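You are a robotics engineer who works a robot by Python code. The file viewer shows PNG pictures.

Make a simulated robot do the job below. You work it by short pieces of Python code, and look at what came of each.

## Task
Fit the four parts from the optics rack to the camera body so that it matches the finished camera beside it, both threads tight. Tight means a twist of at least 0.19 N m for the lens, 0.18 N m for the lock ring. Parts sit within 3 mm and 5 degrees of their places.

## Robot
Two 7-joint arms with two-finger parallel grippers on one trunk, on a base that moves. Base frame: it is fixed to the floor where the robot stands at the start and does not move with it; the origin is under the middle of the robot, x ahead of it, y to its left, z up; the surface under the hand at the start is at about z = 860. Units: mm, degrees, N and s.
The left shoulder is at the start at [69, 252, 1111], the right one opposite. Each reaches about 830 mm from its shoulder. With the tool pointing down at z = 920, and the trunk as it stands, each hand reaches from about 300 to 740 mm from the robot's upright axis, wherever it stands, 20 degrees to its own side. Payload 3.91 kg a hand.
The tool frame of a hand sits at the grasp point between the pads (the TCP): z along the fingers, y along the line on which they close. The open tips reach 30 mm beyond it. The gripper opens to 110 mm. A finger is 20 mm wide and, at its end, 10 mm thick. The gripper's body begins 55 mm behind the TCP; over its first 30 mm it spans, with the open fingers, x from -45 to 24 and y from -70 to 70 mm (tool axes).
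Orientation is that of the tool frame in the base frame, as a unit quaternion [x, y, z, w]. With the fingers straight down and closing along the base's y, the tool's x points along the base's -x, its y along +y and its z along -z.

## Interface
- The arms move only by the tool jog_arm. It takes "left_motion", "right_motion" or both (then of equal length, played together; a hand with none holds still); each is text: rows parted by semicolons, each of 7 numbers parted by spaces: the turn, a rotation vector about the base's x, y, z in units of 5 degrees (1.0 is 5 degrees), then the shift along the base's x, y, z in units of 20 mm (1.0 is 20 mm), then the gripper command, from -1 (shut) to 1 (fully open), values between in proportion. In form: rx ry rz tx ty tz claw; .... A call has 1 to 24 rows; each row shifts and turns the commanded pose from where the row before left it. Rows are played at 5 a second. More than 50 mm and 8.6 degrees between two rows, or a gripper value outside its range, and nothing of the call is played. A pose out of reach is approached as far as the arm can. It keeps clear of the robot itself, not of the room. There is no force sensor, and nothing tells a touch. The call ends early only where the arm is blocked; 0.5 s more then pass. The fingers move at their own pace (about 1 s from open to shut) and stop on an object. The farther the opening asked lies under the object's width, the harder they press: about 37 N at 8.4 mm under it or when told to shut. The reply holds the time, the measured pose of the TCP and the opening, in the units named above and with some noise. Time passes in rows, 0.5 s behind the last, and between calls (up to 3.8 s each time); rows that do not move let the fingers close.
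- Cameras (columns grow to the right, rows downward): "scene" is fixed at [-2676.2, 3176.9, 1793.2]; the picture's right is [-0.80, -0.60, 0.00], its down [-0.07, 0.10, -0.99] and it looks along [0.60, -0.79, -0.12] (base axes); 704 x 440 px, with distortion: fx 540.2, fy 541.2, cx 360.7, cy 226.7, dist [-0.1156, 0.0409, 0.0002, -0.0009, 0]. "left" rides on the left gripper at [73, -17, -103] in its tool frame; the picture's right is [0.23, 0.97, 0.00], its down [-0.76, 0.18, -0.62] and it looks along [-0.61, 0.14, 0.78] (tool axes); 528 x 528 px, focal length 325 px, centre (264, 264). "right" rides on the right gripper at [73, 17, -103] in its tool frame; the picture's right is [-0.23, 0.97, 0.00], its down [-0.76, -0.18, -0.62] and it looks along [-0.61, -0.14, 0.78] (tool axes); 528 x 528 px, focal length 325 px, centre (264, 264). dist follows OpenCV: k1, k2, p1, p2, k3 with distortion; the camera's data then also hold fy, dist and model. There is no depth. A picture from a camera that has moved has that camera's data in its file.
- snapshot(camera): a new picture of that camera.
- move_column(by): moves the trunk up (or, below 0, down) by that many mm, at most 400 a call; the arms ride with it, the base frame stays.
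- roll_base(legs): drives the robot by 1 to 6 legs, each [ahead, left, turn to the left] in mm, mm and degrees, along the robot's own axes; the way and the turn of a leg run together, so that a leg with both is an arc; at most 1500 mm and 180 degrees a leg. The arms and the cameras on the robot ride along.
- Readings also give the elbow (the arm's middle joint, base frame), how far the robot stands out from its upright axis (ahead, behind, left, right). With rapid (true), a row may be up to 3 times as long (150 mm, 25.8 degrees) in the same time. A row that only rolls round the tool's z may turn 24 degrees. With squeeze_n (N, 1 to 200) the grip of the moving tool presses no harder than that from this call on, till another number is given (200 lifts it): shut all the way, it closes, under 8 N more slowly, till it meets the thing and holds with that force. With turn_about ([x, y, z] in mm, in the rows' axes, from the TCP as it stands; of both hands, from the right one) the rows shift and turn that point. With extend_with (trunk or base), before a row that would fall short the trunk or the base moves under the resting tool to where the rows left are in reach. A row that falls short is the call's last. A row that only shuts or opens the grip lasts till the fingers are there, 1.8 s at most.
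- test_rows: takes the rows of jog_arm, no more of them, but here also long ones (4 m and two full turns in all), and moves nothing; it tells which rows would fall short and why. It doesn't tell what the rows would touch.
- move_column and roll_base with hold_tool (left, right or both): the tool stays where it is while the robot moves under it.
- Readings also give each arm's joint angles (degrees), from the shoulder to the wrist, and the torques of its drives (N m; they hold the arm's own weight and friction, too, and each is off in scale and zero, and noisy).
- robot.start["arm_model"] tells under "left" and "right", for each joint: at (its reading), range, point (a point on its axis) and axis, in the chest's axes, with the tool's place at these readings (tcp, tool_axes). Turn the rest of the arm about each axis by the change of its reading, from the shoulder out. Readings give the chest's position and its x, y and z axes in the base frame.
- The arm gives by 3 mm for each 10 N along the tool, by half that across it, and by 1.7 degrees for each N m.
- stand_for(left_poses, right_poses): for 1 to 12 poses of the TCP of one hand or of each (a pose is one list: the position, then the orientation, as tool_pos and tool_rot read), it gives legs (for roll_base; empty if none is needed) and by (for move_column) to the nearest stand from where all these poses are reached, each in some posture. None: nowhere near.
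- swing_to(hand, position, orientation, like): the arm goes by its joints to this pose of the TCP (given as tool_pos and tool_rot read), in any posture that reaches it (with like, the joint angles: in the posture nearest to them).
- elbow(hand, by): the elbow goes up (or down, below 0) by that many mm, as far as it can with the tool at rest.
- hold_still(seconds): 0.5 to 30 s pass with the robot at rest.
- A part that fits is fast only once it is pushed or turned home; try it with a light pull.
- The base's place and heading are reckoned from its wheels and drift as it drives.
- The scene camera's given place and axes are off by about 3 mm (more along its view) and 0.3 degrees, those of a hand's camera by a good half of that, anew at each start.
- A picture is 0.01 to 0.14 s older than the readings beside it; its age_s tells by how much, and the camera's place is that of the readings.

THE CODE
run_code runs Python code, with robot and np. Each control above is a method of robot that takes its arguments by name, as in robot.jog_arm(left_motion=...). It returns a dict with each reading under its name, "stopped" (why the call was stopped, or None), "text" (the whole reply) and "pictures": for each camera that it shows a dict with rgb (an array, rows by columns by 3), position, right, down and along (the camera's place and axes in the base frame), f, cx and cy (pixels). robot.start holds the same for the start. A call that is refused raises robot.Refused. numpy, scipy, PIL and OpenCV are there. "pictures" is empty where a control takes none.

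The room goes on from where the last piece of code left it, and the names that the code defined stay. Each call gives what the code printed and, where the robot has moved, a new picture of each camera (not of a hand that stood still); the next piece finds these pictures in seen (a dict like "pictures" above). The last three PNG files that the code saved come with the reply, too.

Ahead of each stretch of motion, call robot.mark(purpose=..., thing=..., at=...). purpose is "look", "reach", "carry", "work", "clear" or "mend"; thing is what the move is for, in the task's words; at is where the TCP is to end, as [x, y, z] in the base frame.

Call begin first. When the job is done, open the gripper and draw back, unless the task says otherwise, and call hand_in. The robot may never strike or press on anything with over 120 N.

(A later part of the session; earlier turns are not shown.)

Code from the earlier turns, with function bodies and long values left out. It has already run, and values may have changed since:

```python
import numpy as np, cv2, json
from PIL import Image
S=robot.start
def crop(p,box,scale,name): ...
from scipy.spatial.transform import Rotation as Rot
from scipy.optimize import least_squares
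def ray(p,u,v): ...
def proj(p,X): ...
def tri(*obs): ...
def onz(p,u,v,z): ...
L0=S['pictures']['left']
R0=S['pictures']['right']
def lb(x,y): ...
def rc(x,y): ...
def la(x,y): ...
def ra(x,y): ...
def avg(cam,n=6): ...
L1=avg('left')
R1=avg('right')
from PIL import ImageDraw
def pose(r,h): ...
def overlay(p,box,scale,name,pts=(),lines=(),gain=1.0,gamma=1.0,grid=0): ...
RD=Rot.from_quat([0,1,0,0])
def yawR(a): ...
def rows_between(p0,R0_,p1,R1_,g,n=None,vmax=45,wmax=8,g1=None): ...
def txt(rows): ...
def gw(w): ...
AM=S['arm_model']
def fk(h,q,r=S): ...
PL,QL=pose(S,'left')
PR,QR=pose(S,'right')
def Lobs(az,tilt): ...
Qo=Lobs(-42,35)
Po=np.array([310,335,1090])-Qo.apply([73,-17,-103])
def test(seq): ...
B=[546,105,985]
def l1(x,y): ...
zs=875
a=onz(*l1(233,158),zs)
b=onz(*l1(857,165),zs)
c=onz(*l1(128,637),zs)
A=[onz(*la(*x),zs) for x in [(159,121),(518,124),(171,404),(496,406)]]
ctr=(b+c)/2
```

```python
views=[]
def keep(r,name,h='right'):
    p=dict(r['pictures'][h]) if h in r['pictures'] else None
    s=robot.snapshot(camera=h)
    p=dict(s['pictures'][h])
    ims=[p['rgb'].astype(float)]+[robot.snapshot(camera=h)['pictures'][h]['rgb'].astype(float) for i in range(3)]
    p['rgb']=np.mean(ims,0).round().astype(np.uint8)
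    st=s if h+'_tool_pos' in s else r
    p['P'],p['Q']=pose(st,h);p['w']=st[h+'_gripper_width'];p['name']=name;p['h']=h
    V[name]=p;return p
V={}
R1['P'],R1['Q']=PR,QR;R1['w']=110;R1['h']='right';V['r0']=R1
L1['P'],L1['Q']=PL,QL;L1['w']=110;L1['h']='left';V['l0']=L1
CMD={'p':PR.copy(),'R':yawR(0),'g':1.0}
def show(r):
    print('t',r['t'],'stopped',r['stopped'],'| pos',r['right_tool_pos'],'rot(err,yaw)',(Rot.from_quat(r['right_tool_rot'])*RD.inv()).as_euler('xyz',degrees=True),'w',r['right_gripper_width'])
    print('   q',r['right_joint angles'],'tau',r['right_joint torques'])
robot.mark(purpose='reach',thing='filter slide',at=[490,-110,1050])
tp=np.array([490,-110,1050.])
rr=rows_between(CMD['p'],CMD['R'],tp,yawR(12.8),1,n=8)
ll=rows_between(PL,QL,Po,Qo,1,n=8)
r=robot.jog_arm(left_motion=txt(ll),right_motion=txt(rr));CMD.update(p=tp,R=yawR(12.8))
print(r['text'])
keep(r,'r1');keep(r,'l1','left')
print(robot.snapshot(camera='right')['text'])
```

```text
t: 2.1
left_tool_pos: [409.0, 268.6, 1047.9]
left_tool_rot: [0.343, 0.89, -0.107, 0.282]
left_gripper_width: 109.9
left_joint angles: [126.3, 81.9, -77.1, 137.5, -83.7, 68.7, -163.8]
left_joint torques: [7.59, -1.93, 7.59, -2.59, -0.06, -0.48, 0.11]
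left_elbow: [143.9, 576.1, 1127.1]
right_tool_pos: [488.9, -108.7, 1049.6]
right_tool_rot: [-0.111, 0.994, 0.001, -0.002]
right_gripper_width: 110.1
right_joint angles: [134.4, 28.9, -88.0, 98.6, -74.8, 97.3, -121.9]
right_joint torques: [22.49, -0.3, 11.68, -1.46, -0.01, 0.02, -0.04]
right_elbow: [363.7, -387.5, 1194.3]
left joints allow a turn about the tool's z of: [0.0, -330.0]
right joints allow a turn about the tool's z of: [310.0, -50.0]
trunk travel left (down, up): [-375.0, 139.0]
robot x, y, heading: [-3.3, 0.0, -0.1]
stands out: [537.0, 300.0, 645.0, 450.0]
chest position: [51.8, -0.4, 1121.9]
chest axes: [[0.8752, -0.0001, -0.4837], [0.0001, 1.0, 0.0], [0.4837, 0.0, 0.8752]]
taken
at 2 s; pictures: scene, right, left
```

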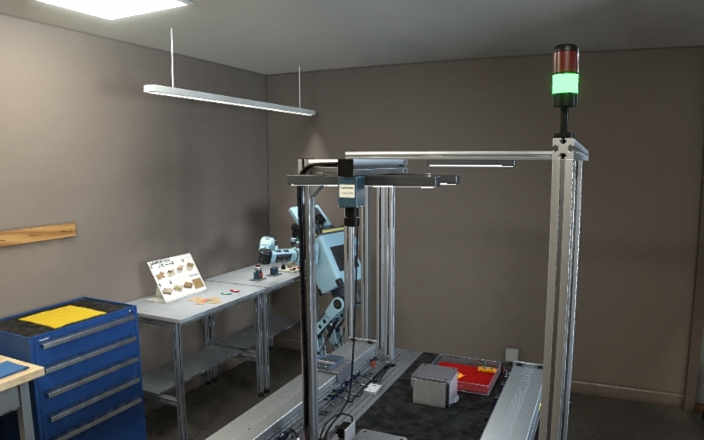

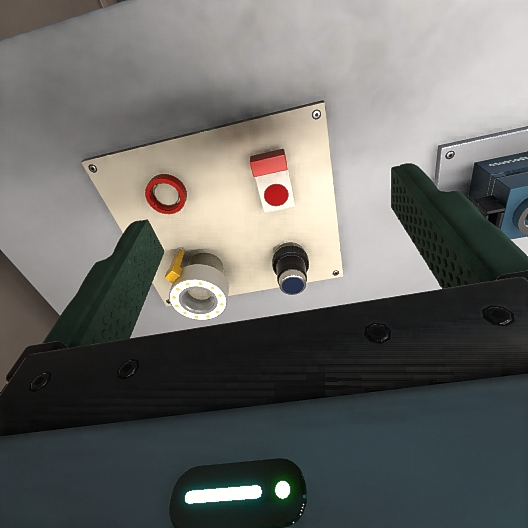

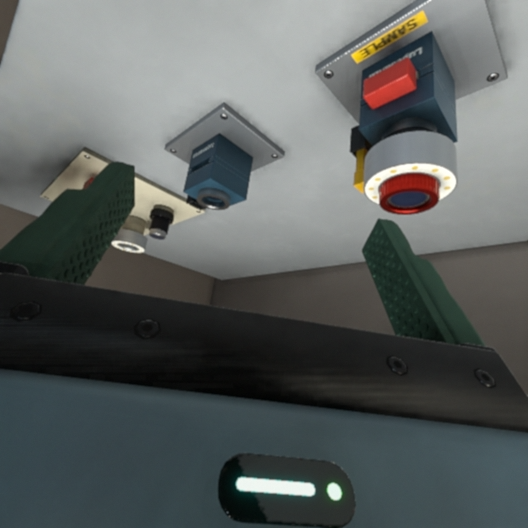

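```python
overlay(V['l1'],(305,0,515,225),5,'a.png',gamma=0.75)
overlay(V['l1'],(155,95,295,220),8,'b.png',gamma=0.75)
overlay(V['r1'],(130,90,350,330),5,'c.png')
for k in V:print(k,V[k]['P'],V[k]['position'],V[k]['Q'].inv().apply(V[k]['position']-V[k]['P']),[V[k]['Q'].inv().apply(V[k][a]).round(4).tolist() for a in ('right','down','along')])
```

```text
r0 [ 386.6 -193.9 1233.8] [ 315.  -176.3 1336.6] [  71.6   17.6 -102.8] [[-0.2274, 0.9738, 0.0009], [-0.7612, -0.1772, -0.6239], [-0.6074, -0.1426, 0.7815]]
l0 [ 493.3   88.6 1233.6] [ 420.5   71.2 1337.6] [  72.8  -17.4 -104. ] [[0.2292, 0.9734, 0.0019], [-0.7604, 0.1803, -0.624], [-0.6078, 0.1416, 0.7814]]
r1 [ 488.9 -108.7 1049.6] [ 417.1 -109.5 1152.9] [  70.59   15.31 -103.  ] [[-0.2267, 0.974, 0.0013], [-0.7627, -0.1767, -0.6222], [-0.6058, -0.1421, 0.7829]]
l1 [ 409.   268.6 1047.9] [ 310.1  336.1 1090.9] [  72.32  -16.09 -103.43] [[0.2272, 0.9738, 0.001], [-0.7611, 0.1782, -0.6238], [-0.6075, 0.1411, 0.7816]]
at 2 s; pictures: a.png, b.png, c.png
```

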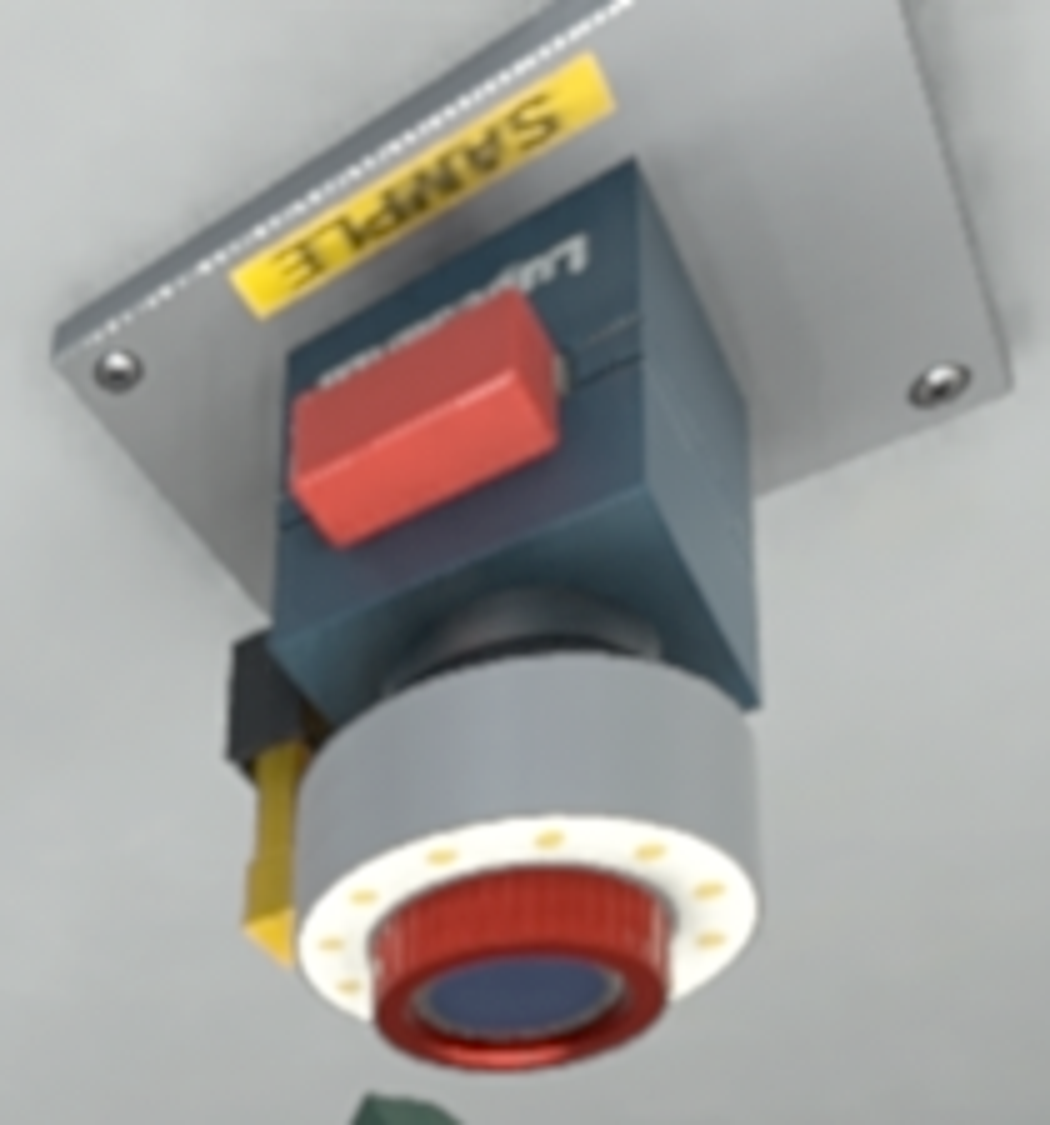

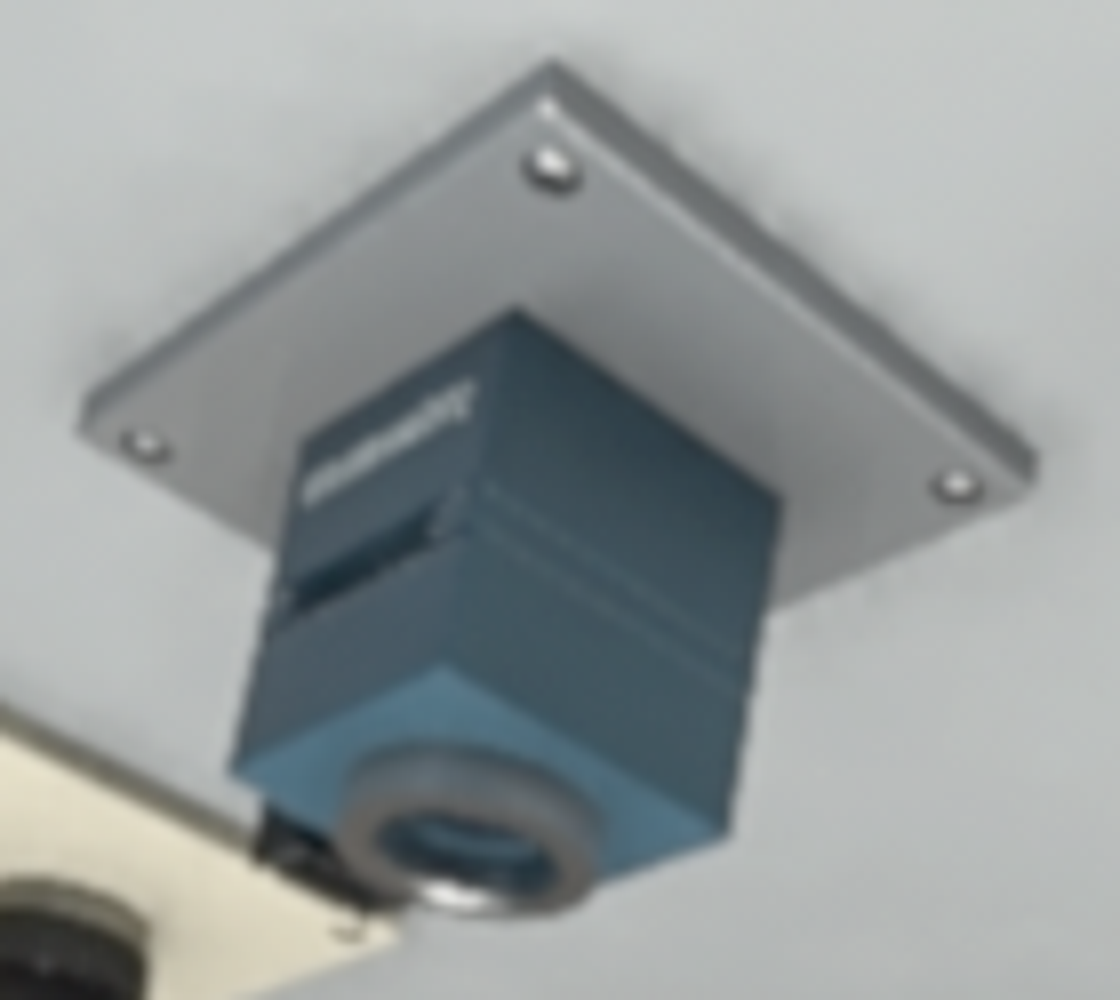

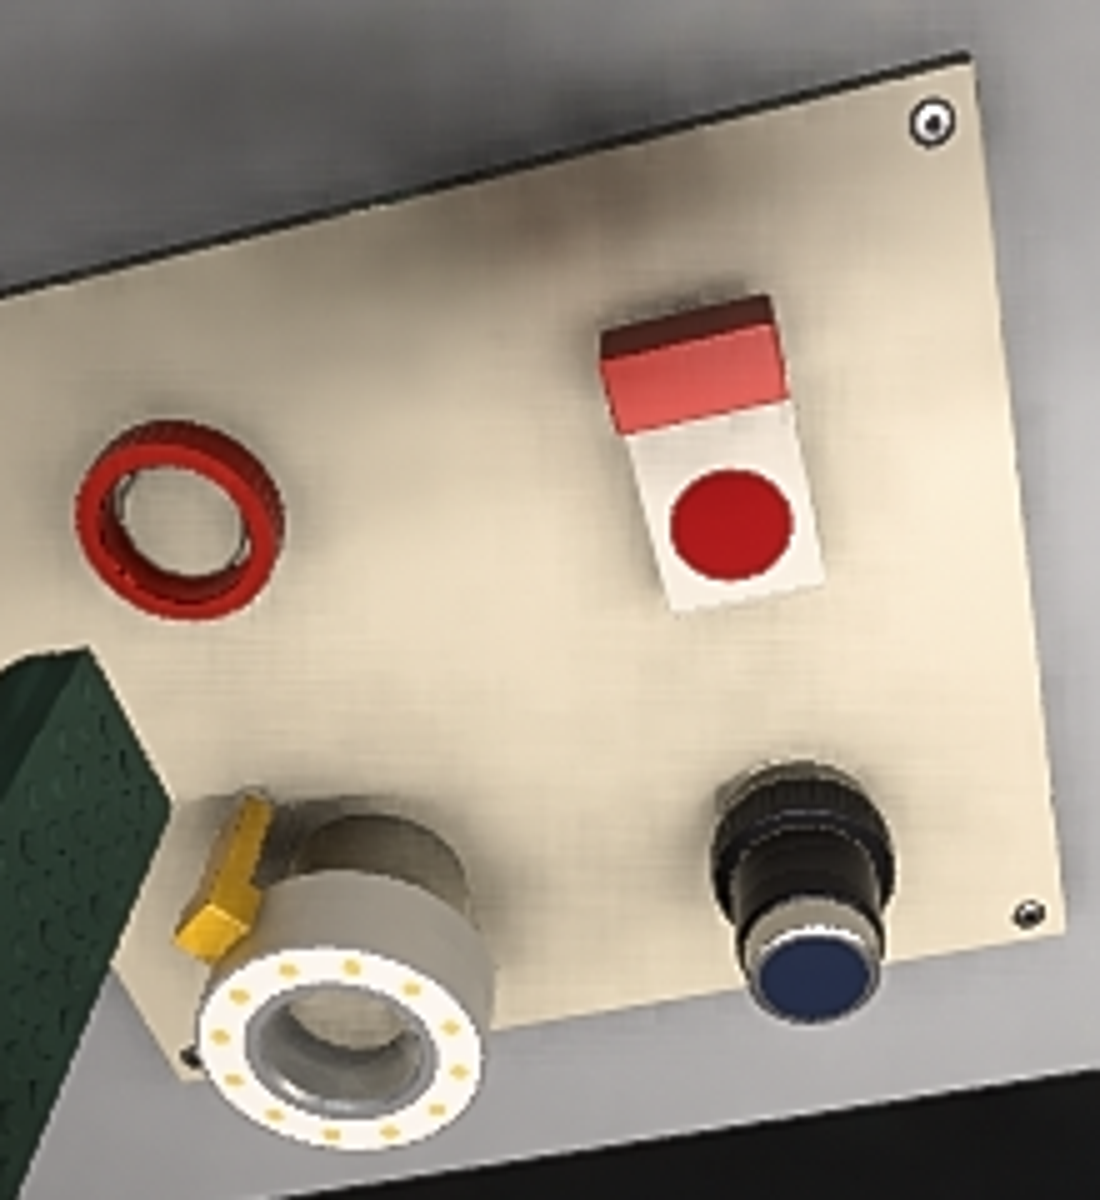

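```python
def go(targets,g=None,n=None,vmax=45,wmax=8,**kw):
    """targets: list of (pos,yaw or Rot,grip[,n])"""
    rows=[];p=CMD['p'].copy();Rr=CMD['R'];gg=CMD['g']
    for t in targets:
        tp=np.array(t[0],float);tr=t[1] if isinstance(t[1],Rot) else yawR(t[1]);tg=t[2]
        rows+=rows_between(p,Rr,tp,tr,tg,n=(t[3] if len(t)>3 else None),vmax=vmax,wmax=wmax)
        p,Rr,gg=tp,tr,tg
    r=robot.jog_arm(right_motion=txt(rows),**kw)
    CMD.update(p=p,R=Rr,g=gg);show(r);return r
robot.mark(purpose='reach',thing='filter slide',at=[510,-108,962])
r=go([([510,-108,962],12.8,gw(60),3)])
keep(r,'r2')
print(r['pictures']['right']['position'],V['r2']['position'])
overlay(V['r2'],(170,90,400,320),5,'c.png')
```

```text
t 3.3 stopped None | pos [509.2, -107.0, 962.8] rot(err,yaw) [ 0.03  0.23 12.74] w 60.4
   q [127.2, 28.4, -93.5, 97.8, -82.6, 89.5, -123.6] tau [24.89, 0.28, 12.29, -0.65, 0.01, -0.05, -0.01]
Traceback (most recent call last):
  File "code10", line 14, in <module>
    print(r['pictures']['right']['position'],V['r2']['position'])
          ~~~~~~~~~~~~~^^^^^^^^^
KeyError: 'right'
at 3 s; pictures: scene, right
```

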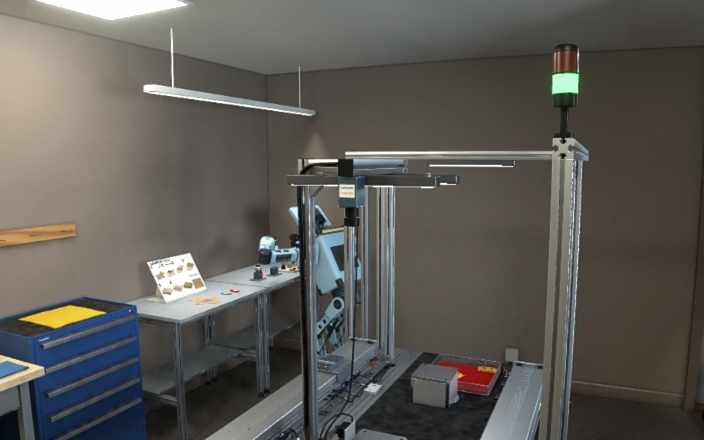

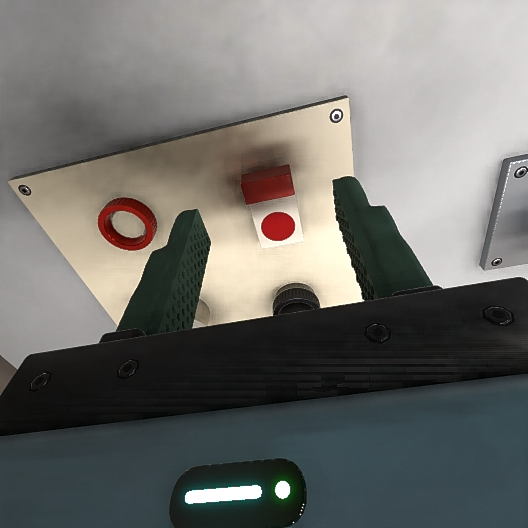

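```python
p=V['r2'];print(p['position'],p['Q'].inv().apply(p['position']-p['P']),p['along'])
overlay(V['r2'],(225,90,375,260),7,'a.png',gamma=0.7)
overlay(V['r2'],(0,160,220,290),6,'b.png',gamma=0.7)
overlay(V['r2'],(428,120,528,280),7,'c.png',gamma=0.7)
```

```text
[ 436.6 -108.3 1065.3] [  71.51   14.79 -102.21] [ 0.62 -0.   -0.78]
at 3 s; pictures: a.png, b.png, c.png
```

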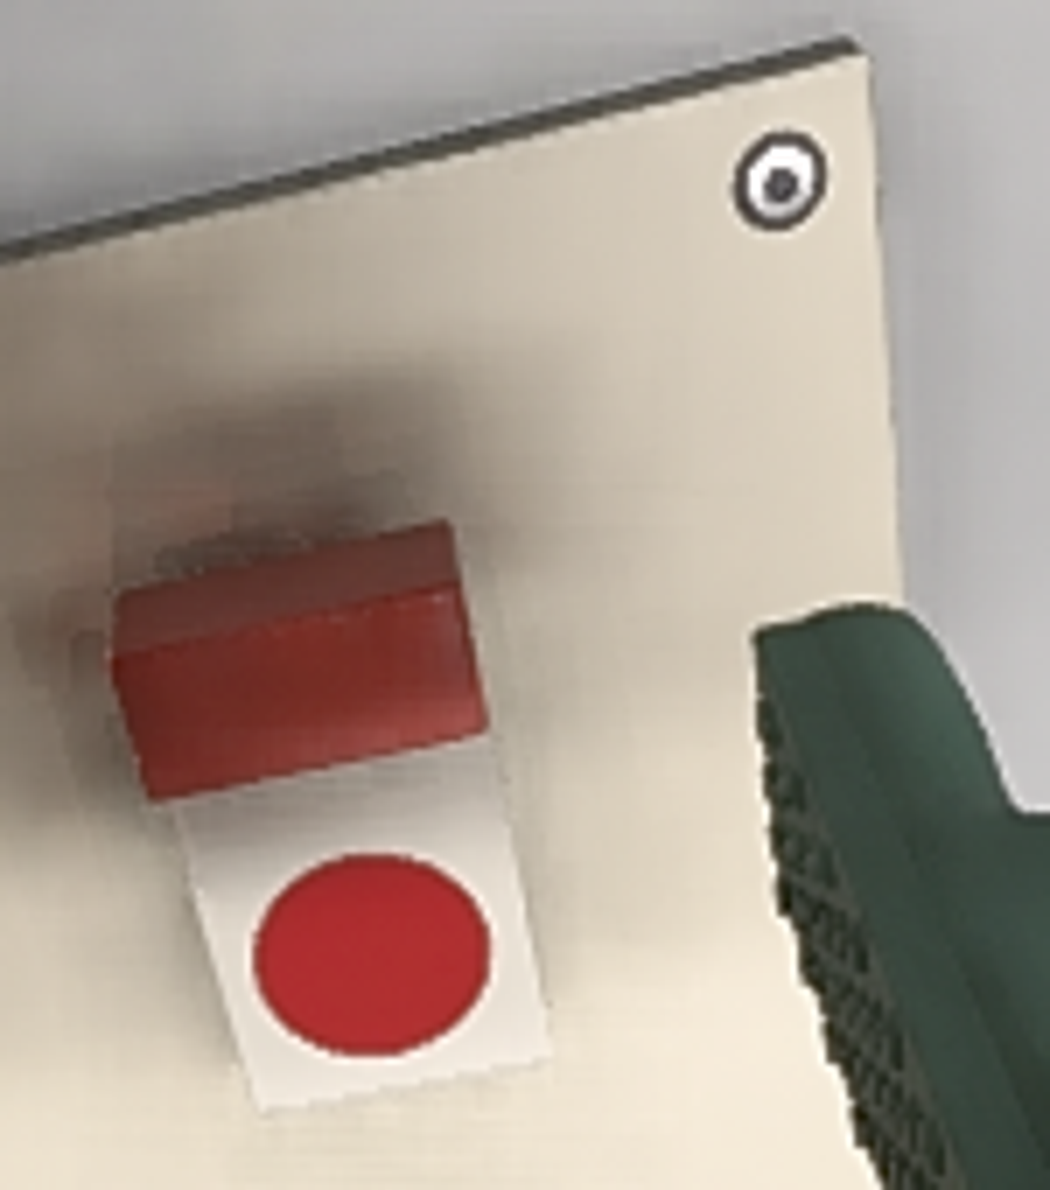

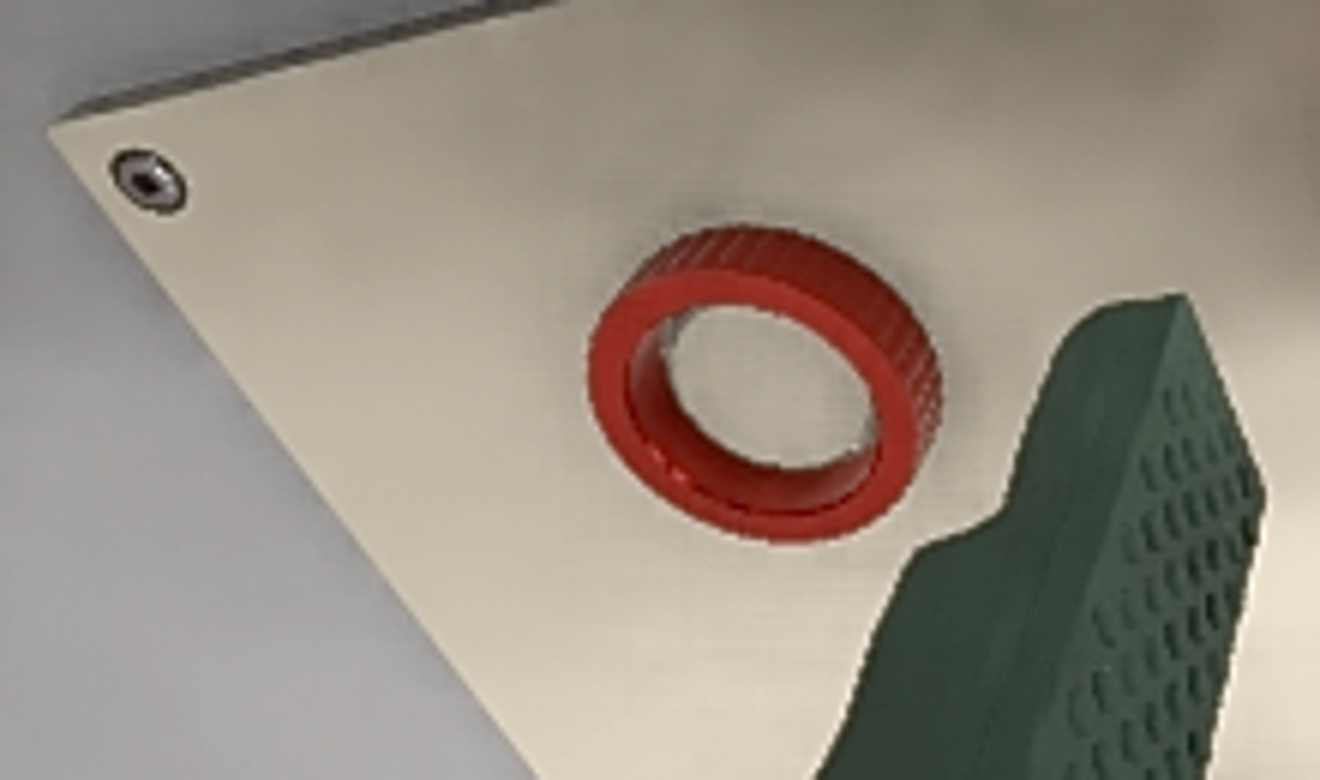

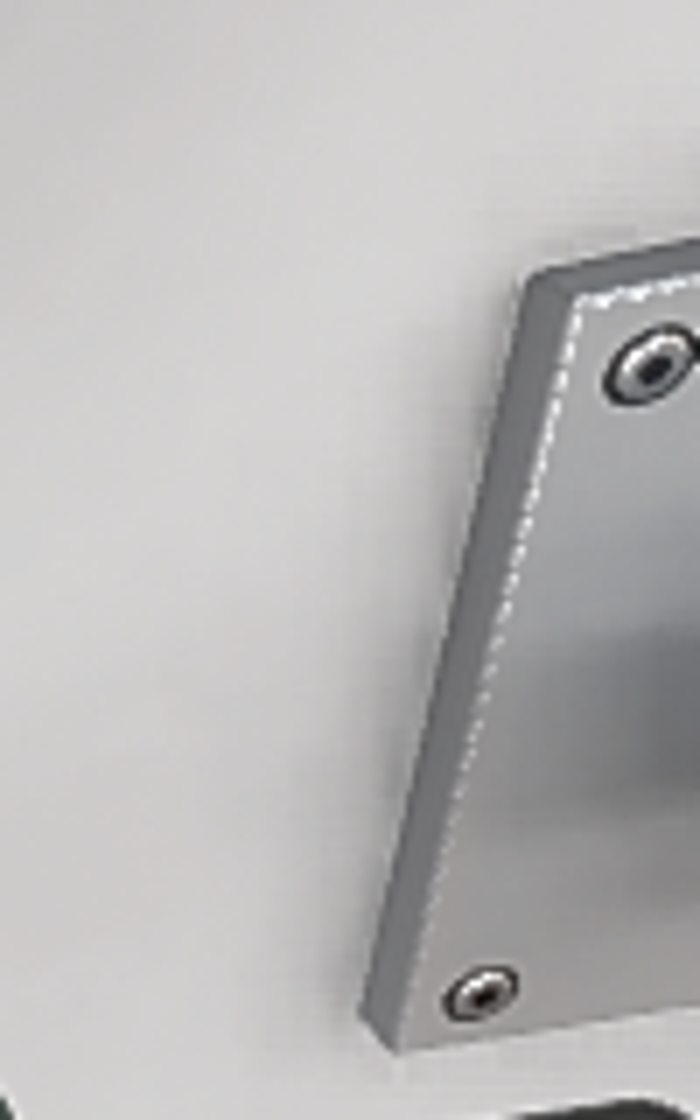

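```python
overlay(V['r1'],(420,115,528,250),8,'a.png',gamma=0.7)
overlay(V['r1'],(70,140,200,230),8,'b.png',gamma=0.9)
overlay(V['l1'],(30,135,210,265),7,'c.png',gamma=0.9)
```

```text
at 3 s; pictures: a.png, b.png, c.png
```

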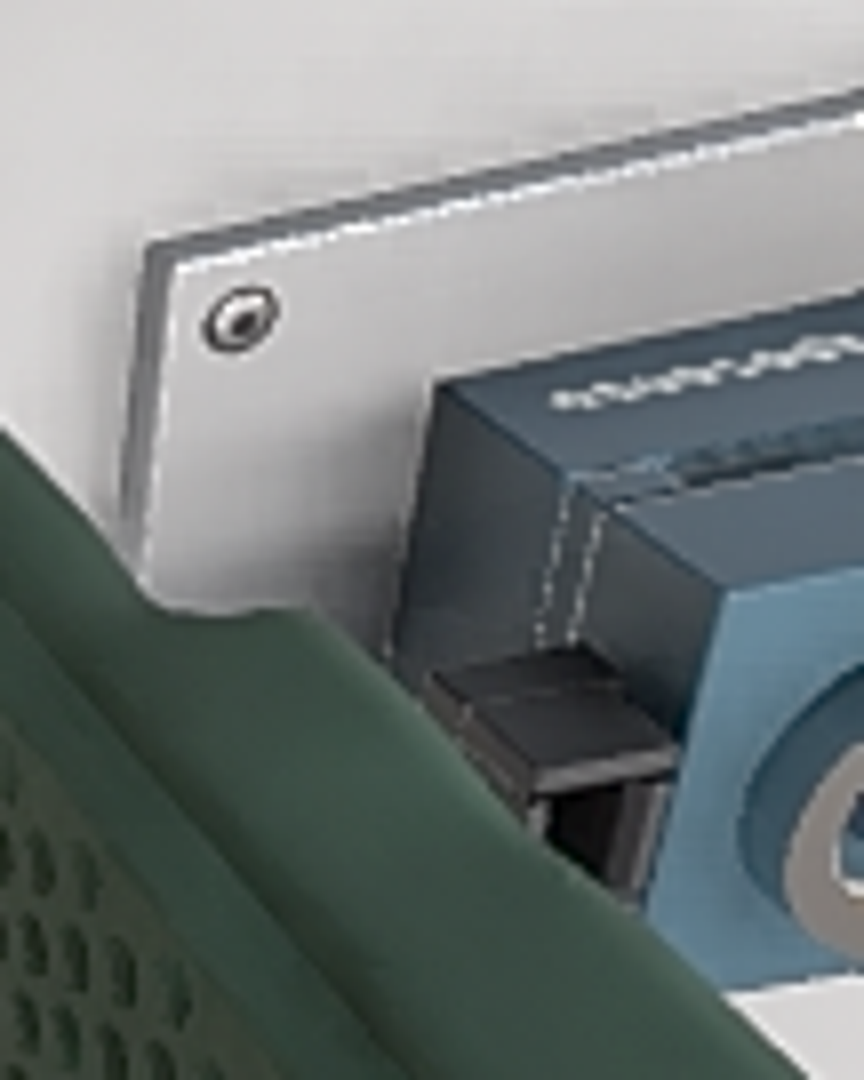

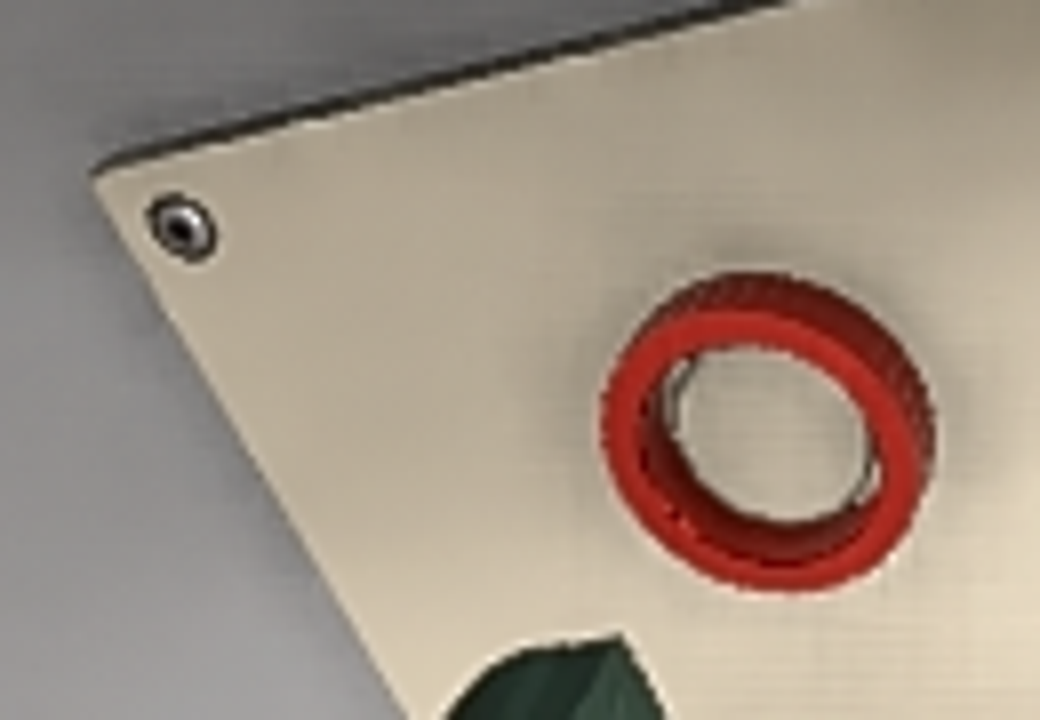

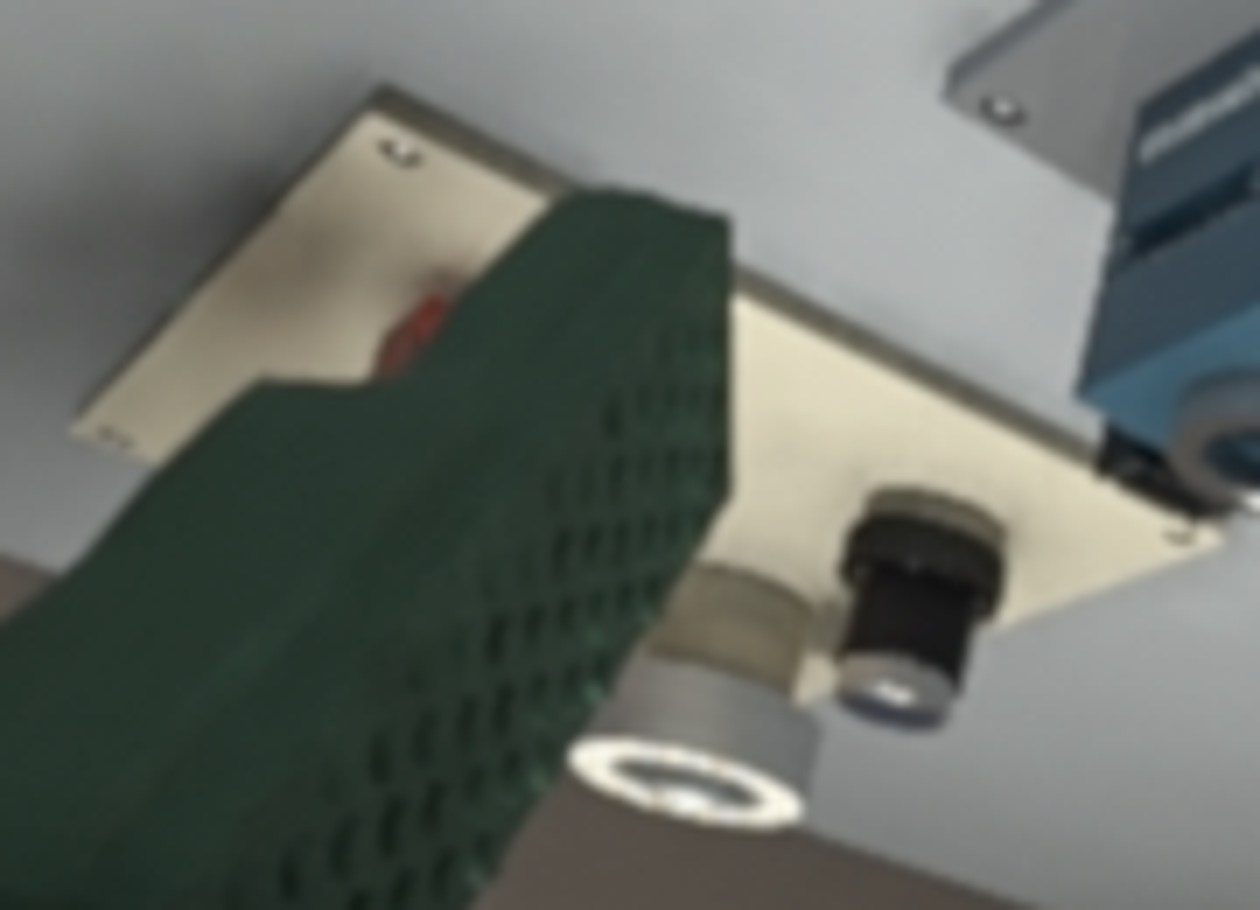

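```python
def nominal(h):
    s=1 if h=='right' else -1
    t=np.array([73,17*s,-103.]);al=np.array([-73,-17*s,94.]);al/=np.linalg.norm(al)
    ri=np.array([-17*s,73,0.]);ri/=np.linalg.norm(ri);dn=np.cross(al,ri)
    return t,np.stack([ri,dn,al],1)
def toolpose(p):
    t,M=nominal(p['h']);C=np.stack([p['right'],p['down'],p['along']],1)
    Rt=Rot.from_matrix(C@M.T);return np.array(p['position'])-Rt.apply(t),Rt
CAL={'right':np.zeros(6),'left':np.zeros(6)}
def camt(h,cal):
    t,M=nominal(h);return t+cal[:3],Rot.from_rotvec(cal[3:],degrees=True).as_matrix()@M
def cam(p,cal=None,dv=None):
    if isinstance(p,str):p=V[p]
    if cal is None:cal=CAL[p['h']]
    if 'tp' not in p:p['tp']=toolpose(p)
    P,Rt=p['tp']
    if dv is None:dv=p.get('dv')
    if dv is not None:P=P+dv[:3];Rt=Rot.from_rotvec(dv[3:],degrees=True)*Rt
    t,M=camt(p['h'],cal);C=Rt.as_matrix()@M
    return dict(rgb=p['rgb'],position=P+Rt.apply(t),right=C[:,0],down=C[:,1],along=C[:,2],f=p['f'],cx=p['cx'],cy=p['cy'],P=P,Q=Rt)
def camtool(h,cal=None):
    t,M=camt(h,CAL[h] if cal is None else cal)
    return dict(position=t,right=M[:,0],down=M[:,1],along=M[:,2],f=325.1,cx=264.,cy=264.)
OB=[]
def add(view,x0,y0,s,**pts):
    for n,(x,y) in pts.items():OB.append((view,n,x0+x/s,y0+y/s))
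add('l0',0,20,6,rs1=(815,101),rs2=(975,936),dot=(639,432),tTL=(491,223),tTR=(645,221),tBR=(663,299),tBL=(513,300),eL=(592,513),eR=(729,514),ltop=(223,843))
add('r0',220,110,6,rs1=(892,145),rs2=(1047,714),rs3=(121,494),rs4=(386,957),dot=(783,454),tTL=(685,358),tTR=(804,310),tBR=(820,359),tBL=(702,407),eL=(748,526),eR=(855,481),ltop=(545,897),rc1=(914,97),rc3=(83,477),rc2=(1080,720),lens=(897,777))
add('l0',200,70,5,bMM=(238,228),bPM=(243,432),bMP=(441,230),bPP=(434,433),bbMM=(248,176),bbMP=(431,178),sMM=(159,121),sPM=(171,404),sMP=(518,124),sPP=(496,406))
add('r0',430,90,9,bMM=(600,565),bPM=(612,860),bbMM=(407,445),sMM=(243,434),sPM=(288,830))
add('l0',355,95,9,SMM=(233,158),SMP=(857,165),SPM=(128,637))
add('r1',130,90,5,rs1=(932,122),rs2=(1029,914),tTL=(601,361),tTR=(773,323),tBR=(789,399),tBL=(622,434),tbL=(600,330),tbR=(768,295),eL=(673,613),eR=(825,583),dot=(732,524),rc1=(973,62),rc2=(1066,932),ltop=(342,1049),lens=(815,977))
add('r1',420,115,8,sMM=(240,319),bMM=(724,592),bbMM=(434,380))
add('r1',70,140,8,rs3=(182,228),rc3=(91,179))
add('r2',225,90,7,rs1=(780,181),rc1=(867,54),tTL=(110,658),tTR=(461,583),tBR=(488,733),tBL=(150,804),tbL=(117,594),tbR=(449,518),eL=(264,1115),eR=(552,1056),dot=(372,955))
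add('r2',0,160,6,rs3=(149,181),rc3=(47,130))
add('r2',428,120,7,sMM=(651,366),sPM=(481,994))
add('l1',155,95,8,sMP=(552,168),sMM=(145,444),sPP=(957,486),bbMP=(516,308),bbMM=(303,441),bMP=(443,663),bMM=(229,772),bPP=(730,836))
add('l1',305,0,5,SMM=(118,371),SPP=(940,386))
add('l1',30,135,7,rs1=(399,152),rc1=(372,110),rc3=(70,430),rs2=(1182,533),ltop=(686,782))
# fingertip corners (x sign, y sign, opening, pixel)
FT=[(1,-1,110,(741/5,190+149/5)),(-1,-1,110,(822/5,190+303/5)),(1,1,110,(360+188/6,130+229/6)),(-1,1,110,(360+188/6,130+466/6)),
    (1,-1,60.2,(1186/6,160+293/6)),(-1,-1,60.2,(1267/6,160+492/6)),(1,1,60.2,(225+754/7,90+632/7))]
def BA(sp=0.15,sr=0.03,verbose=True,fw=0.7):
    names=sorted({o[1] for o in OB if sum(x[1]==o[1] for x in OB)>1});vs=sorted({o[0] for o in OB})
    ob=[o for o in OB if o[1] in names]
    X0=[tri(*[(cam(o[0]),o[2],o[3]) for o in ob if o[1]==n])[0] for n in names]
    nv=len(vs)
    def res(x,parts=False):
        cal={'right':x[:6],'left':x[6:12]};hw,zt=x[12:14];dv=x[14:14+6*nv].reshape(-1,6);X=x[14+6*nv:].reshape(-1,3)
        cs={v:cam(v,cal[V[v]['h']],dv[i]) for i,v in enumerate(vs)}
        e=np.array([proj(cs[o[0]],X[names.index(o[1])])-o[2:] for o in ob])
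        ct=camtool('right',cal['right'])
        f=np.array([proj(ct,[sx*hw,sy*w/2,zt])-px for sx,sy,w,px in FT])
        if parts:return e,f
        return np.concatenate([e.ravel()/0.3,f.ravel()/fw,x[[0,1,2,6,7,8]]/1.8,x[[3,4,5,9,10,11]]/0.2,[(hw-10)/0.5,(zt-30)/0.5],dv[:,:3].ravel()/sp,dv[:,3:].ravel()/sr])
    x0=np.concatenate([CAL['right'],CAL['left'],[10,30],np.zeros(6*nv),np.ravel(X0)])
    s=least_squares(res,x0,loss='soft_l1');x=s.x
    e,f=res(x,True);cov=np.linalg.inv(s.jac.T@s.jac);sd=np.sqrt(np.diag(cov))
    CAL['right']=x[:6];CAL['left']=x[6:12]
    for i,v in enumerate(vs):V[v]['dv']=x[14+6*i:20+6*i]
    LM=dict(zip(names,x[14+6*nv:].reshape(-1,3)))
    if verbose:
        print('cost',s.cost,'rms',e.std(),'cal',x[:14],'\nsd',sd[:14]);print('finger res',f.ravel())
        for v in vs:print(v,V[v]['dv'])
        for o,ee in zip(ob,e):
            if np.abs(ee).max()>0.6:print('big',o[:2],ee)
    return LM
LM=BA()
for n in LM:print(n,LM[n])
```

```text
cost 38.524257564176665 rms 0.18572048343192626 cal [ 0.13 -1.18  1.42  0.17  0.1   0.01 -0.89 -0.7   4.32 -0.16  0.08 -0.25  9.43 29.67] 
sd [0.3  0.25 0.68 0.07 0.07 0.09 1.02 0.9  1.28 0.1  0.12 0.12 0.16 0.6 ]
finger res [-0.24 -0.26  0.24  0.75 -0.18 -0.11 -0.6  -0.38  0.79  0.02  0.72  0.14 -1.46  0.45]
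l0 [ 0.03 -0.04  0.04 -0.01 -0.01  0.  ]
l1 [ 0.02  0.02 -0.06  0.01  0.    0.01]
r0 [ 0.06  0.   -0.03 -0.   -0.01 -0.01]
r1 [-0.5  -0.05  0.09 -0.    0.02 -0.01]
r2 [ 0.03  0.07 -0.03 -0.   -0.    0.01]
big ('l0', 'tBR') [-0.26  0.68]
SMM [494.7  249.7  866.31]
bMM [526.28  76.07 920.53]
bMP [515.59 123.22 919.98]
bPM [574.    87.08 921.31]
bPP [562.74 134.9  920.98]
bbMM [526.36  75.96 866.82]
bbMP [515.62 123.63 867.29]
dot [ 550.63 -101.3   879.23]
eL [ 568.79 -111.79  879.71]
eR [562.79 -83.54 878.61]
lens [630.51 -84.37 913.86]
ltop [ 643.85 -178.3   919.89]
rc1 [476.19 -63.33 865.36]
rc2 [652.68 -24.8  874.18]
rc3 [ 524.08 -276.43  866.11]
rs1 [485.24 -69.18 866.49]
rs2 [654.71 -31.21 865.33]
rs3 [ 530.08 -268.16  866.06]
sMM [519.18  51.5  866.44]
sMP [498.41 142.41 865.83]
sPM [591.    67.56 866.37]
sPP [569.95 158.8  866.3 ]
tBL [ 529.6  -120.91  888.3 ]
tBR [523.33 -92.38 888.08]
tTL [ 516.85 -123.86  887.4 ]
tTR [510.52 -95.27 887.37]
tbL [ 515.24 -123.95  877.85]
tbR [513.35 -94.95 866.03]
at 3 s; pictures: none, as the robot has not moved
```

```python
from scipy.ndimage import map_coordinates,gaussian_filter
def seg(a,b,n=12,m=0.12):
    t=np.linspace(m,1-m,n)[:,None];return np.array(a,float)*(1-t)+np.array(b,float)*t
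def arc(c,r,a0=0,a1=360,n=40):
    a=np.radians(np.linspace(a0,a1,n,endpoint=(a1-a0)<360));return np.array(c,float)+r*np.stack([np.cos(a),np.sin(a),0*a],1)
def sil(c,r,z0,z1,C,side,n=10,m=0.12):
    d=np.array(C[:2])-np.array(c[:2]);a=np.arctan2(d[1],d[0])+side*np.arccos(r/np.linalg.norm(d))
    x,y=c[0]+r*np.cos(a),c[1]+r*np.sin(a);return seg([x,y,z0],[x,y,z1],n,m)
def findedge(rgb,uv,w):
    t=np.gradient(uv,axis=0);t/=np.linalg.norm(t,axis=1)[:,None]+1e-9;nn=np.stack([-t[:,1],t[:,0]],1)
    s=np.arange(-w-1,w+1.01,0.1);prof=0
    for o in (-0.7,0,0.7):
        q=uv[:,None]+s[None,:,None]*nn[:,None]+o*t[:,None]
        prof=prof+np.stack([map_coordinates(rgb[...,c].astype(float),[q[...,1]-.5,q[...,0]-.5],order=1,mode='nearest') for c in range(3)],-1)/3
    g=np.linalg.norm(np.gradient(gaussian_filter(prof,(0,5,0)),axis=1),axis=2)*10
    gi=g[:,10:-10];k=gi.argmax(1);ok=(k>0)&(k<gi.shape[1]-1)&(gi.max(1)>3)
    return uv+s[10:-10][k][:,None]*nn,nn,ok
def efit(model,p0,free,ws=(2.5,1.5,1.2),prior=None,quiet=False):
    """model(p)-> list of (cam dict, Nx3 points)"""
    p=dict(p0)
    for w in ws:
        E=[findedge(c['rgb'],proj(c,X),w) for c,X in model(p)]
        def res(x):
            q=dict(p);q.update(zip(free,x))
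            r=[(((proj(c,X)-e)*nn).sum(1))[ok]/0.25 for (c,X),(e,nn,ok) in zip(model(q),E)]
            r.append([(q[k]-p0[k])/(prior or {}).get(k,10) for k in free])
            return np.concatenate(r)
        s=least_squares(res,[p[k] for k in free],loss='cauchy',x_scale=1.0);p.update(zip(free,s.x))
    sd=np.sqrt(np.diag(np.linalg.pinv(s.jac.T@s.jac)))
    if not quiet:print(' '.join('%s=%.2f(%.2f)'%(k,p[k],d) for k,d in zip(free,sd)),'| med px %.2f n=%d'%(np.median(np.abs(s.fun))*0.25,len(s.fun)))
    return p
def drawfit(model,p,cams,name,scale=6,pad=14,gamma=0.7):
    tiles=[]
    for c in cams:
        Xs=[proj(c,X) for cc,X in model(p) if cc is c or (cc['rgb'] is c['rgb'])]
        a=np.concatenate(Xs);box=tuple(int(x) for x in np.r_[np.clip(a.min(0)-pad,0,528),np.clip(a.max(0)+pad,0,528)])
        sc=min(scale*2,650/max(box[2]-box[0],box[3]-box[1])) if len(cams)>1 else 950/max(box[2]-box[0],box[3]-box[1])
        im=Image.fromarray(((c['rgb']/255.)**gamma*255).astype(np.uint8)).crop(box);im=im.resize((int(im.width*sc),int(im.height*sc)),Image.BICUBIC)
        d=ImageDraw.Draw(im)
        for u,v in (a-box[:2])*sc:d.ellipse([u-1.3,v-1.3,u+1.3,v+1.3],fill=(0,255,255))
        tiles.append(im)
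    W=sum(t.width for t in tiles);H=max(t.height for t in tiles);o=Image.new('RGB',(W,H));x=0
    for t in tiles:o.paste(t,(x,0));x+=t.width
    o.save(name)
def frame(x,y,z,th,pitch=0,roll=0):
    M=Rot.from_euler('ZYX',[th,pitch,roll],degrees=True).as_matrix();o=np.array([x,y,z])
    return lambda P:np.asarray(P,float)@M.T+o
LM=BA(sp=0.3,sr=0.04)
cs={k:cam(k) for k in V}
# slide: origin at tab's front face centre, z at tab top
def slide_curves(p):
    w=p['w']/2;l=p['l'];h=p['h'];pw=p['pw']/2;pz=-p['pz'];pl=p['pl']
    return dict(back=seg([-l,-w,0],[-l,w,0]),front=seg([0,-w,0],[0,w,0]),left=seg([-l,-w,0],[0,-w,0],8),right=seg([-l,w,0],[0,w,0],8),
      bot=seg([-l,-w,-h],[-l,w,-h]),pL=seg([8,-pw,pz],[pl,-pw,pz]),pR=seg([8,pw,pz],[pl,pw,pz]),pE=seg([pl,-pw,pz],[pl,pw,pz]),dot=arc([p['dx'],0,pz+0.1],p['dr']))
def m_slide(p):
    F=frame(p['x'],p['y'],p['z'],p['th']);C=slide_curves(p);out=[]
    for v,ks in [('r0',['back','front','left','right','bot','dot']),('r1',C.keys()),('r2',C.keys()),('l0',['front','left','right','dot','pL','pR','pE'])]:
        out+=[(cs[v],F(C[k])) for k in ks]
    return out
ps=dict(x=526.5,y=-106.6,z=887.8,th=12.6,w=29.2,l=13,h=14,pw=29,pz=8.3,pl=40.3,dx=24.7,dr=11.5)
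ps=efit(m_slide,ps,list(ps))
drawfit(m_slide,ps,[cs['r1'],cs['r2']],'a.png')
drawfit(m_slide,ps,[cs['r0'],cs['l0']],'b.png')
```

```text
cost 35.43143181216834 rms 0.17870061952563868 cal [ 0.09 -1.25  1.47  0.16  0.09  0.01 -0.7  -0.5   4.04 -0.17  0.07 -0.23  9.42 29.66] 
sd [0.33 0.3  0.7  0.09 0.09 0.1  1.05 0.97 1.34 0.1  0.12 0.13 0.16 0.61]
finger res [-0.26 -0.26  0.21  0.73 -0.07 -0.15 -0.5  -0.45  0.8   0.01  0.72  0.11 -1.37  0.41]
l0 [ 0.12 -0.08  0.1  -0.01 -0.01  0.  ]
l1 [ 0.05  0.04 -0.2   0.02  0.    0.01]
r0 [ 0.11  0.   -0.12 -0.   -0.01 -0.01]
r1 [-0.63 -0.08  0.29  0.01  0.01 -0.01]
r2 [ 0.01  0.12 -0.03 -0.01  0.    0.01]
big ('l0', 'tBR') [-0.27  0.67]
x=526.66(0.12) y=-106.71(0.03) z=888.25(0.25) th=12.58(0.09) w=29.77(0.09) l=13.39(0.08) h=14.55(0.22) pw=29.78(0.07) pz=9.84(0.28) pl=40.43(0.15) dx=25.34(0.14) dr=11.19(0.03) | med px 0.10 n=464
at 3 s; pictures: a.png, b.png
```

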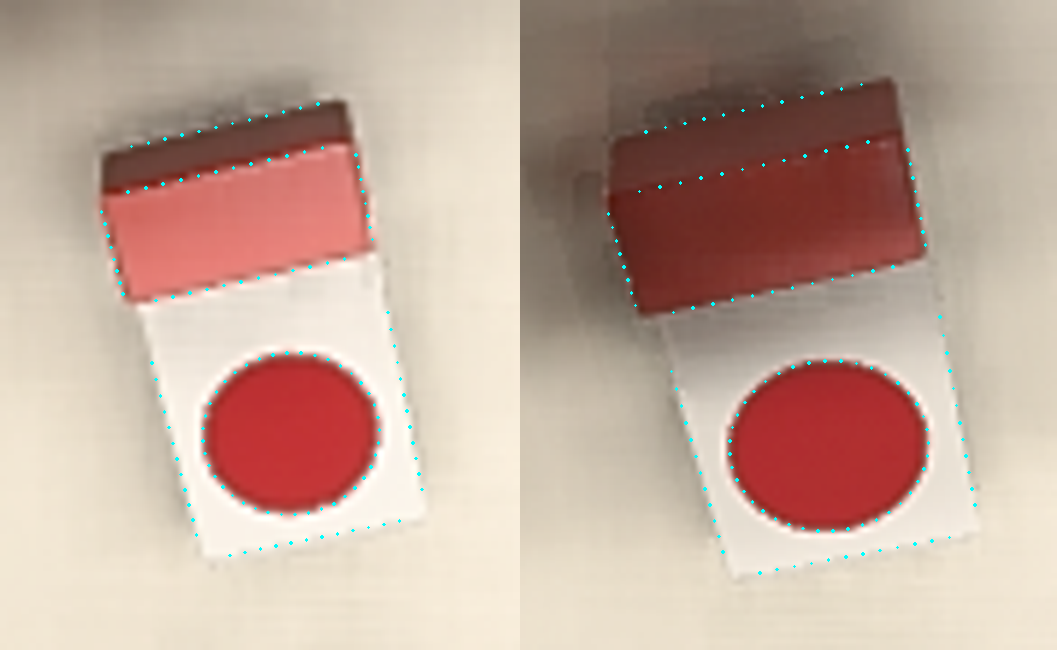

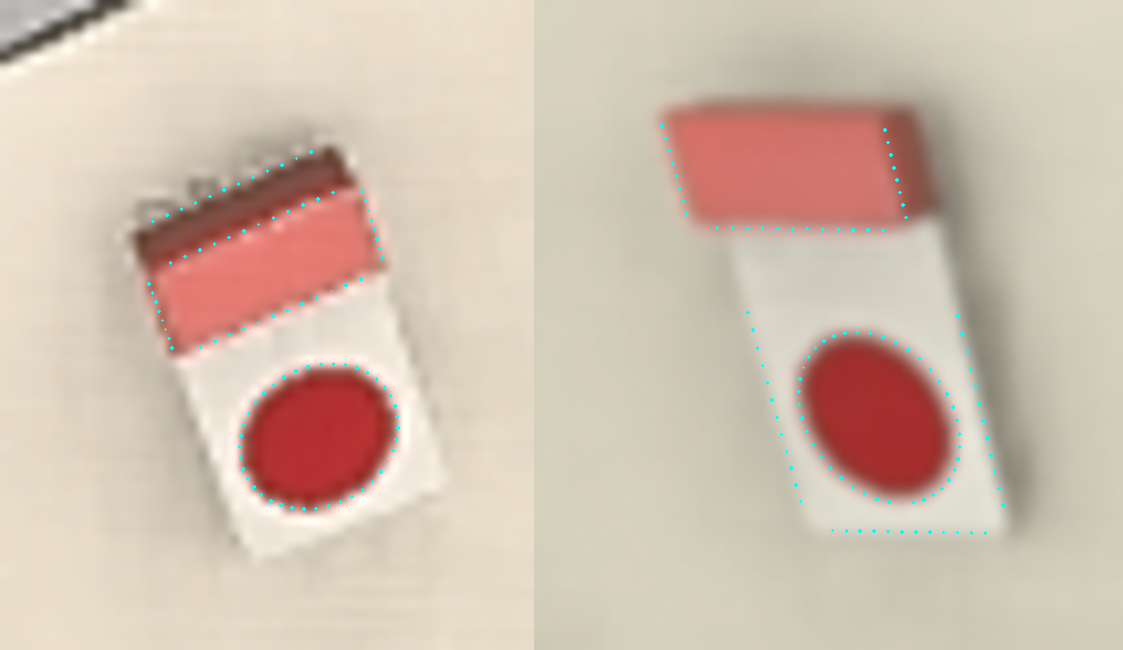

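```python
def body_curves(p):
    a=p['a']/2;b=p['b']/2;zt=p['zt'];zb=p['zb'];sw=p['sw']/2;s0=p['s0'];s1=p['s1'];sy=p.get('sy',0)
    C={}
    for n,(x0,y0,x1,y1) in dict(xm=(-a,-b,-a,b),xp=(a,-b,a,b),ym=(-a,-b,a,-b),yp=(-a,b,a,b)).items():
        C['t'+n]=seg([x0,y0,zt],[x1,y1,zt],16);C['b'+n]=seg([x0,y0,zb],[x1,y1,zb],16)
    for n,(x,y) in dict(MM=(-a,-b),MP=(-a,b),PM=(a,-b),PP=(a,b)).items():C['v'+n]=seg([x,y,zb],[x,y,zt],16)
    C['s0']=seg([-a,sy-sw,s0],[-a,sy+sw,s0]);C['s1']=seg([-a,sy-sw,s1],[-a,sy+sw,s1])
    C['sm']=seg([-a,sy-sw,s0],[-a,sy-sw,s1],4,0.25);C['sp']=seg([-a,sy+sw,s0],[-a,sy+sw,s1],4,0.25)
    C['mo']=arc([p.get('mx',0),p.get('my',0),p['zm']],p['ro']);C['mi']=arc([p.get('mx',0),p.get('my',0),p['zm']],p['ri'])
    return C
def m_body(p):
    F=frame(p['x'],p['y'],0,p['th']);C=body_curves(p);out=[]
    for v,ks in [('l0',['txm','txp','tym','typ','bxm','mo','mi']),('l1',['txm','typ','bxm','byp','vMM','vMP','vPP','s0','s1']),('r0',['txm','txp','tym','bxm','vMM','s0','s1']),('r1',['txm','tym','bxm','vMM','s1'])]:
        for k in ks:
            X=F(C[k]);uv=proj(cs[v],X);X=X[uv[:,0]<524]
            if len(X)>2:out.append((cs[v],X))
    return out
pb=dict(x=544.6,y=105.1,th=12.8,a=48.7,b=48.7,zt=920.7,zb=866,sw=32,s0=893,s1=899,zm=926.5,ro=18,ri=12.7,mx=0,my=0)
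print([ (n,onz(cs['l1'],155+x/8,95+y/8,z)) for n,x,y,z in []])
def onface(c,u,v,p=pb,d=None):
    F=frame(p['x'],p['y'],0,p['th']);n=F([1,0,0])-F([0,0,0]);X0=F([-p['a']/2 if d is None else d,0,0]);o,dd=ray(c,u,v);X=o+dd*((X0-o)@n)/(dd@n)
    return Rot.from_euler('z',-p['th'],degrees=True).apply(X-F([0,0,0]))
for x,y in [(290,615),(432,541),(440,505),(292,580),(478,518),(485,485)]:print(onface(cs['l1'],155+x/8,95+y/8))
for x,y in [(567,475),(601,510),(680,488),(672,457)]:print('r1',onface(cs['r1'],420+x/8,115+y/8))
```

```text
[]
[-24.35 -16.35 898.57]
[-24.35  16.34 899.32]
[-24.35  16.48 893.96]
[-24.35 -17.98 892.4 ]
[-24.35  26.1  899.7 ]
[-24.35  26.18 894.86]
r1 [-24.35 -24.18 892.99]
r1 [-24.35 -25.19 901.28]
r1 [-24.35 -17.13 900.08]
r1 [-24.35 -14.43 893.64]
at 3 s; pictures: none, as the robot has not moved
```

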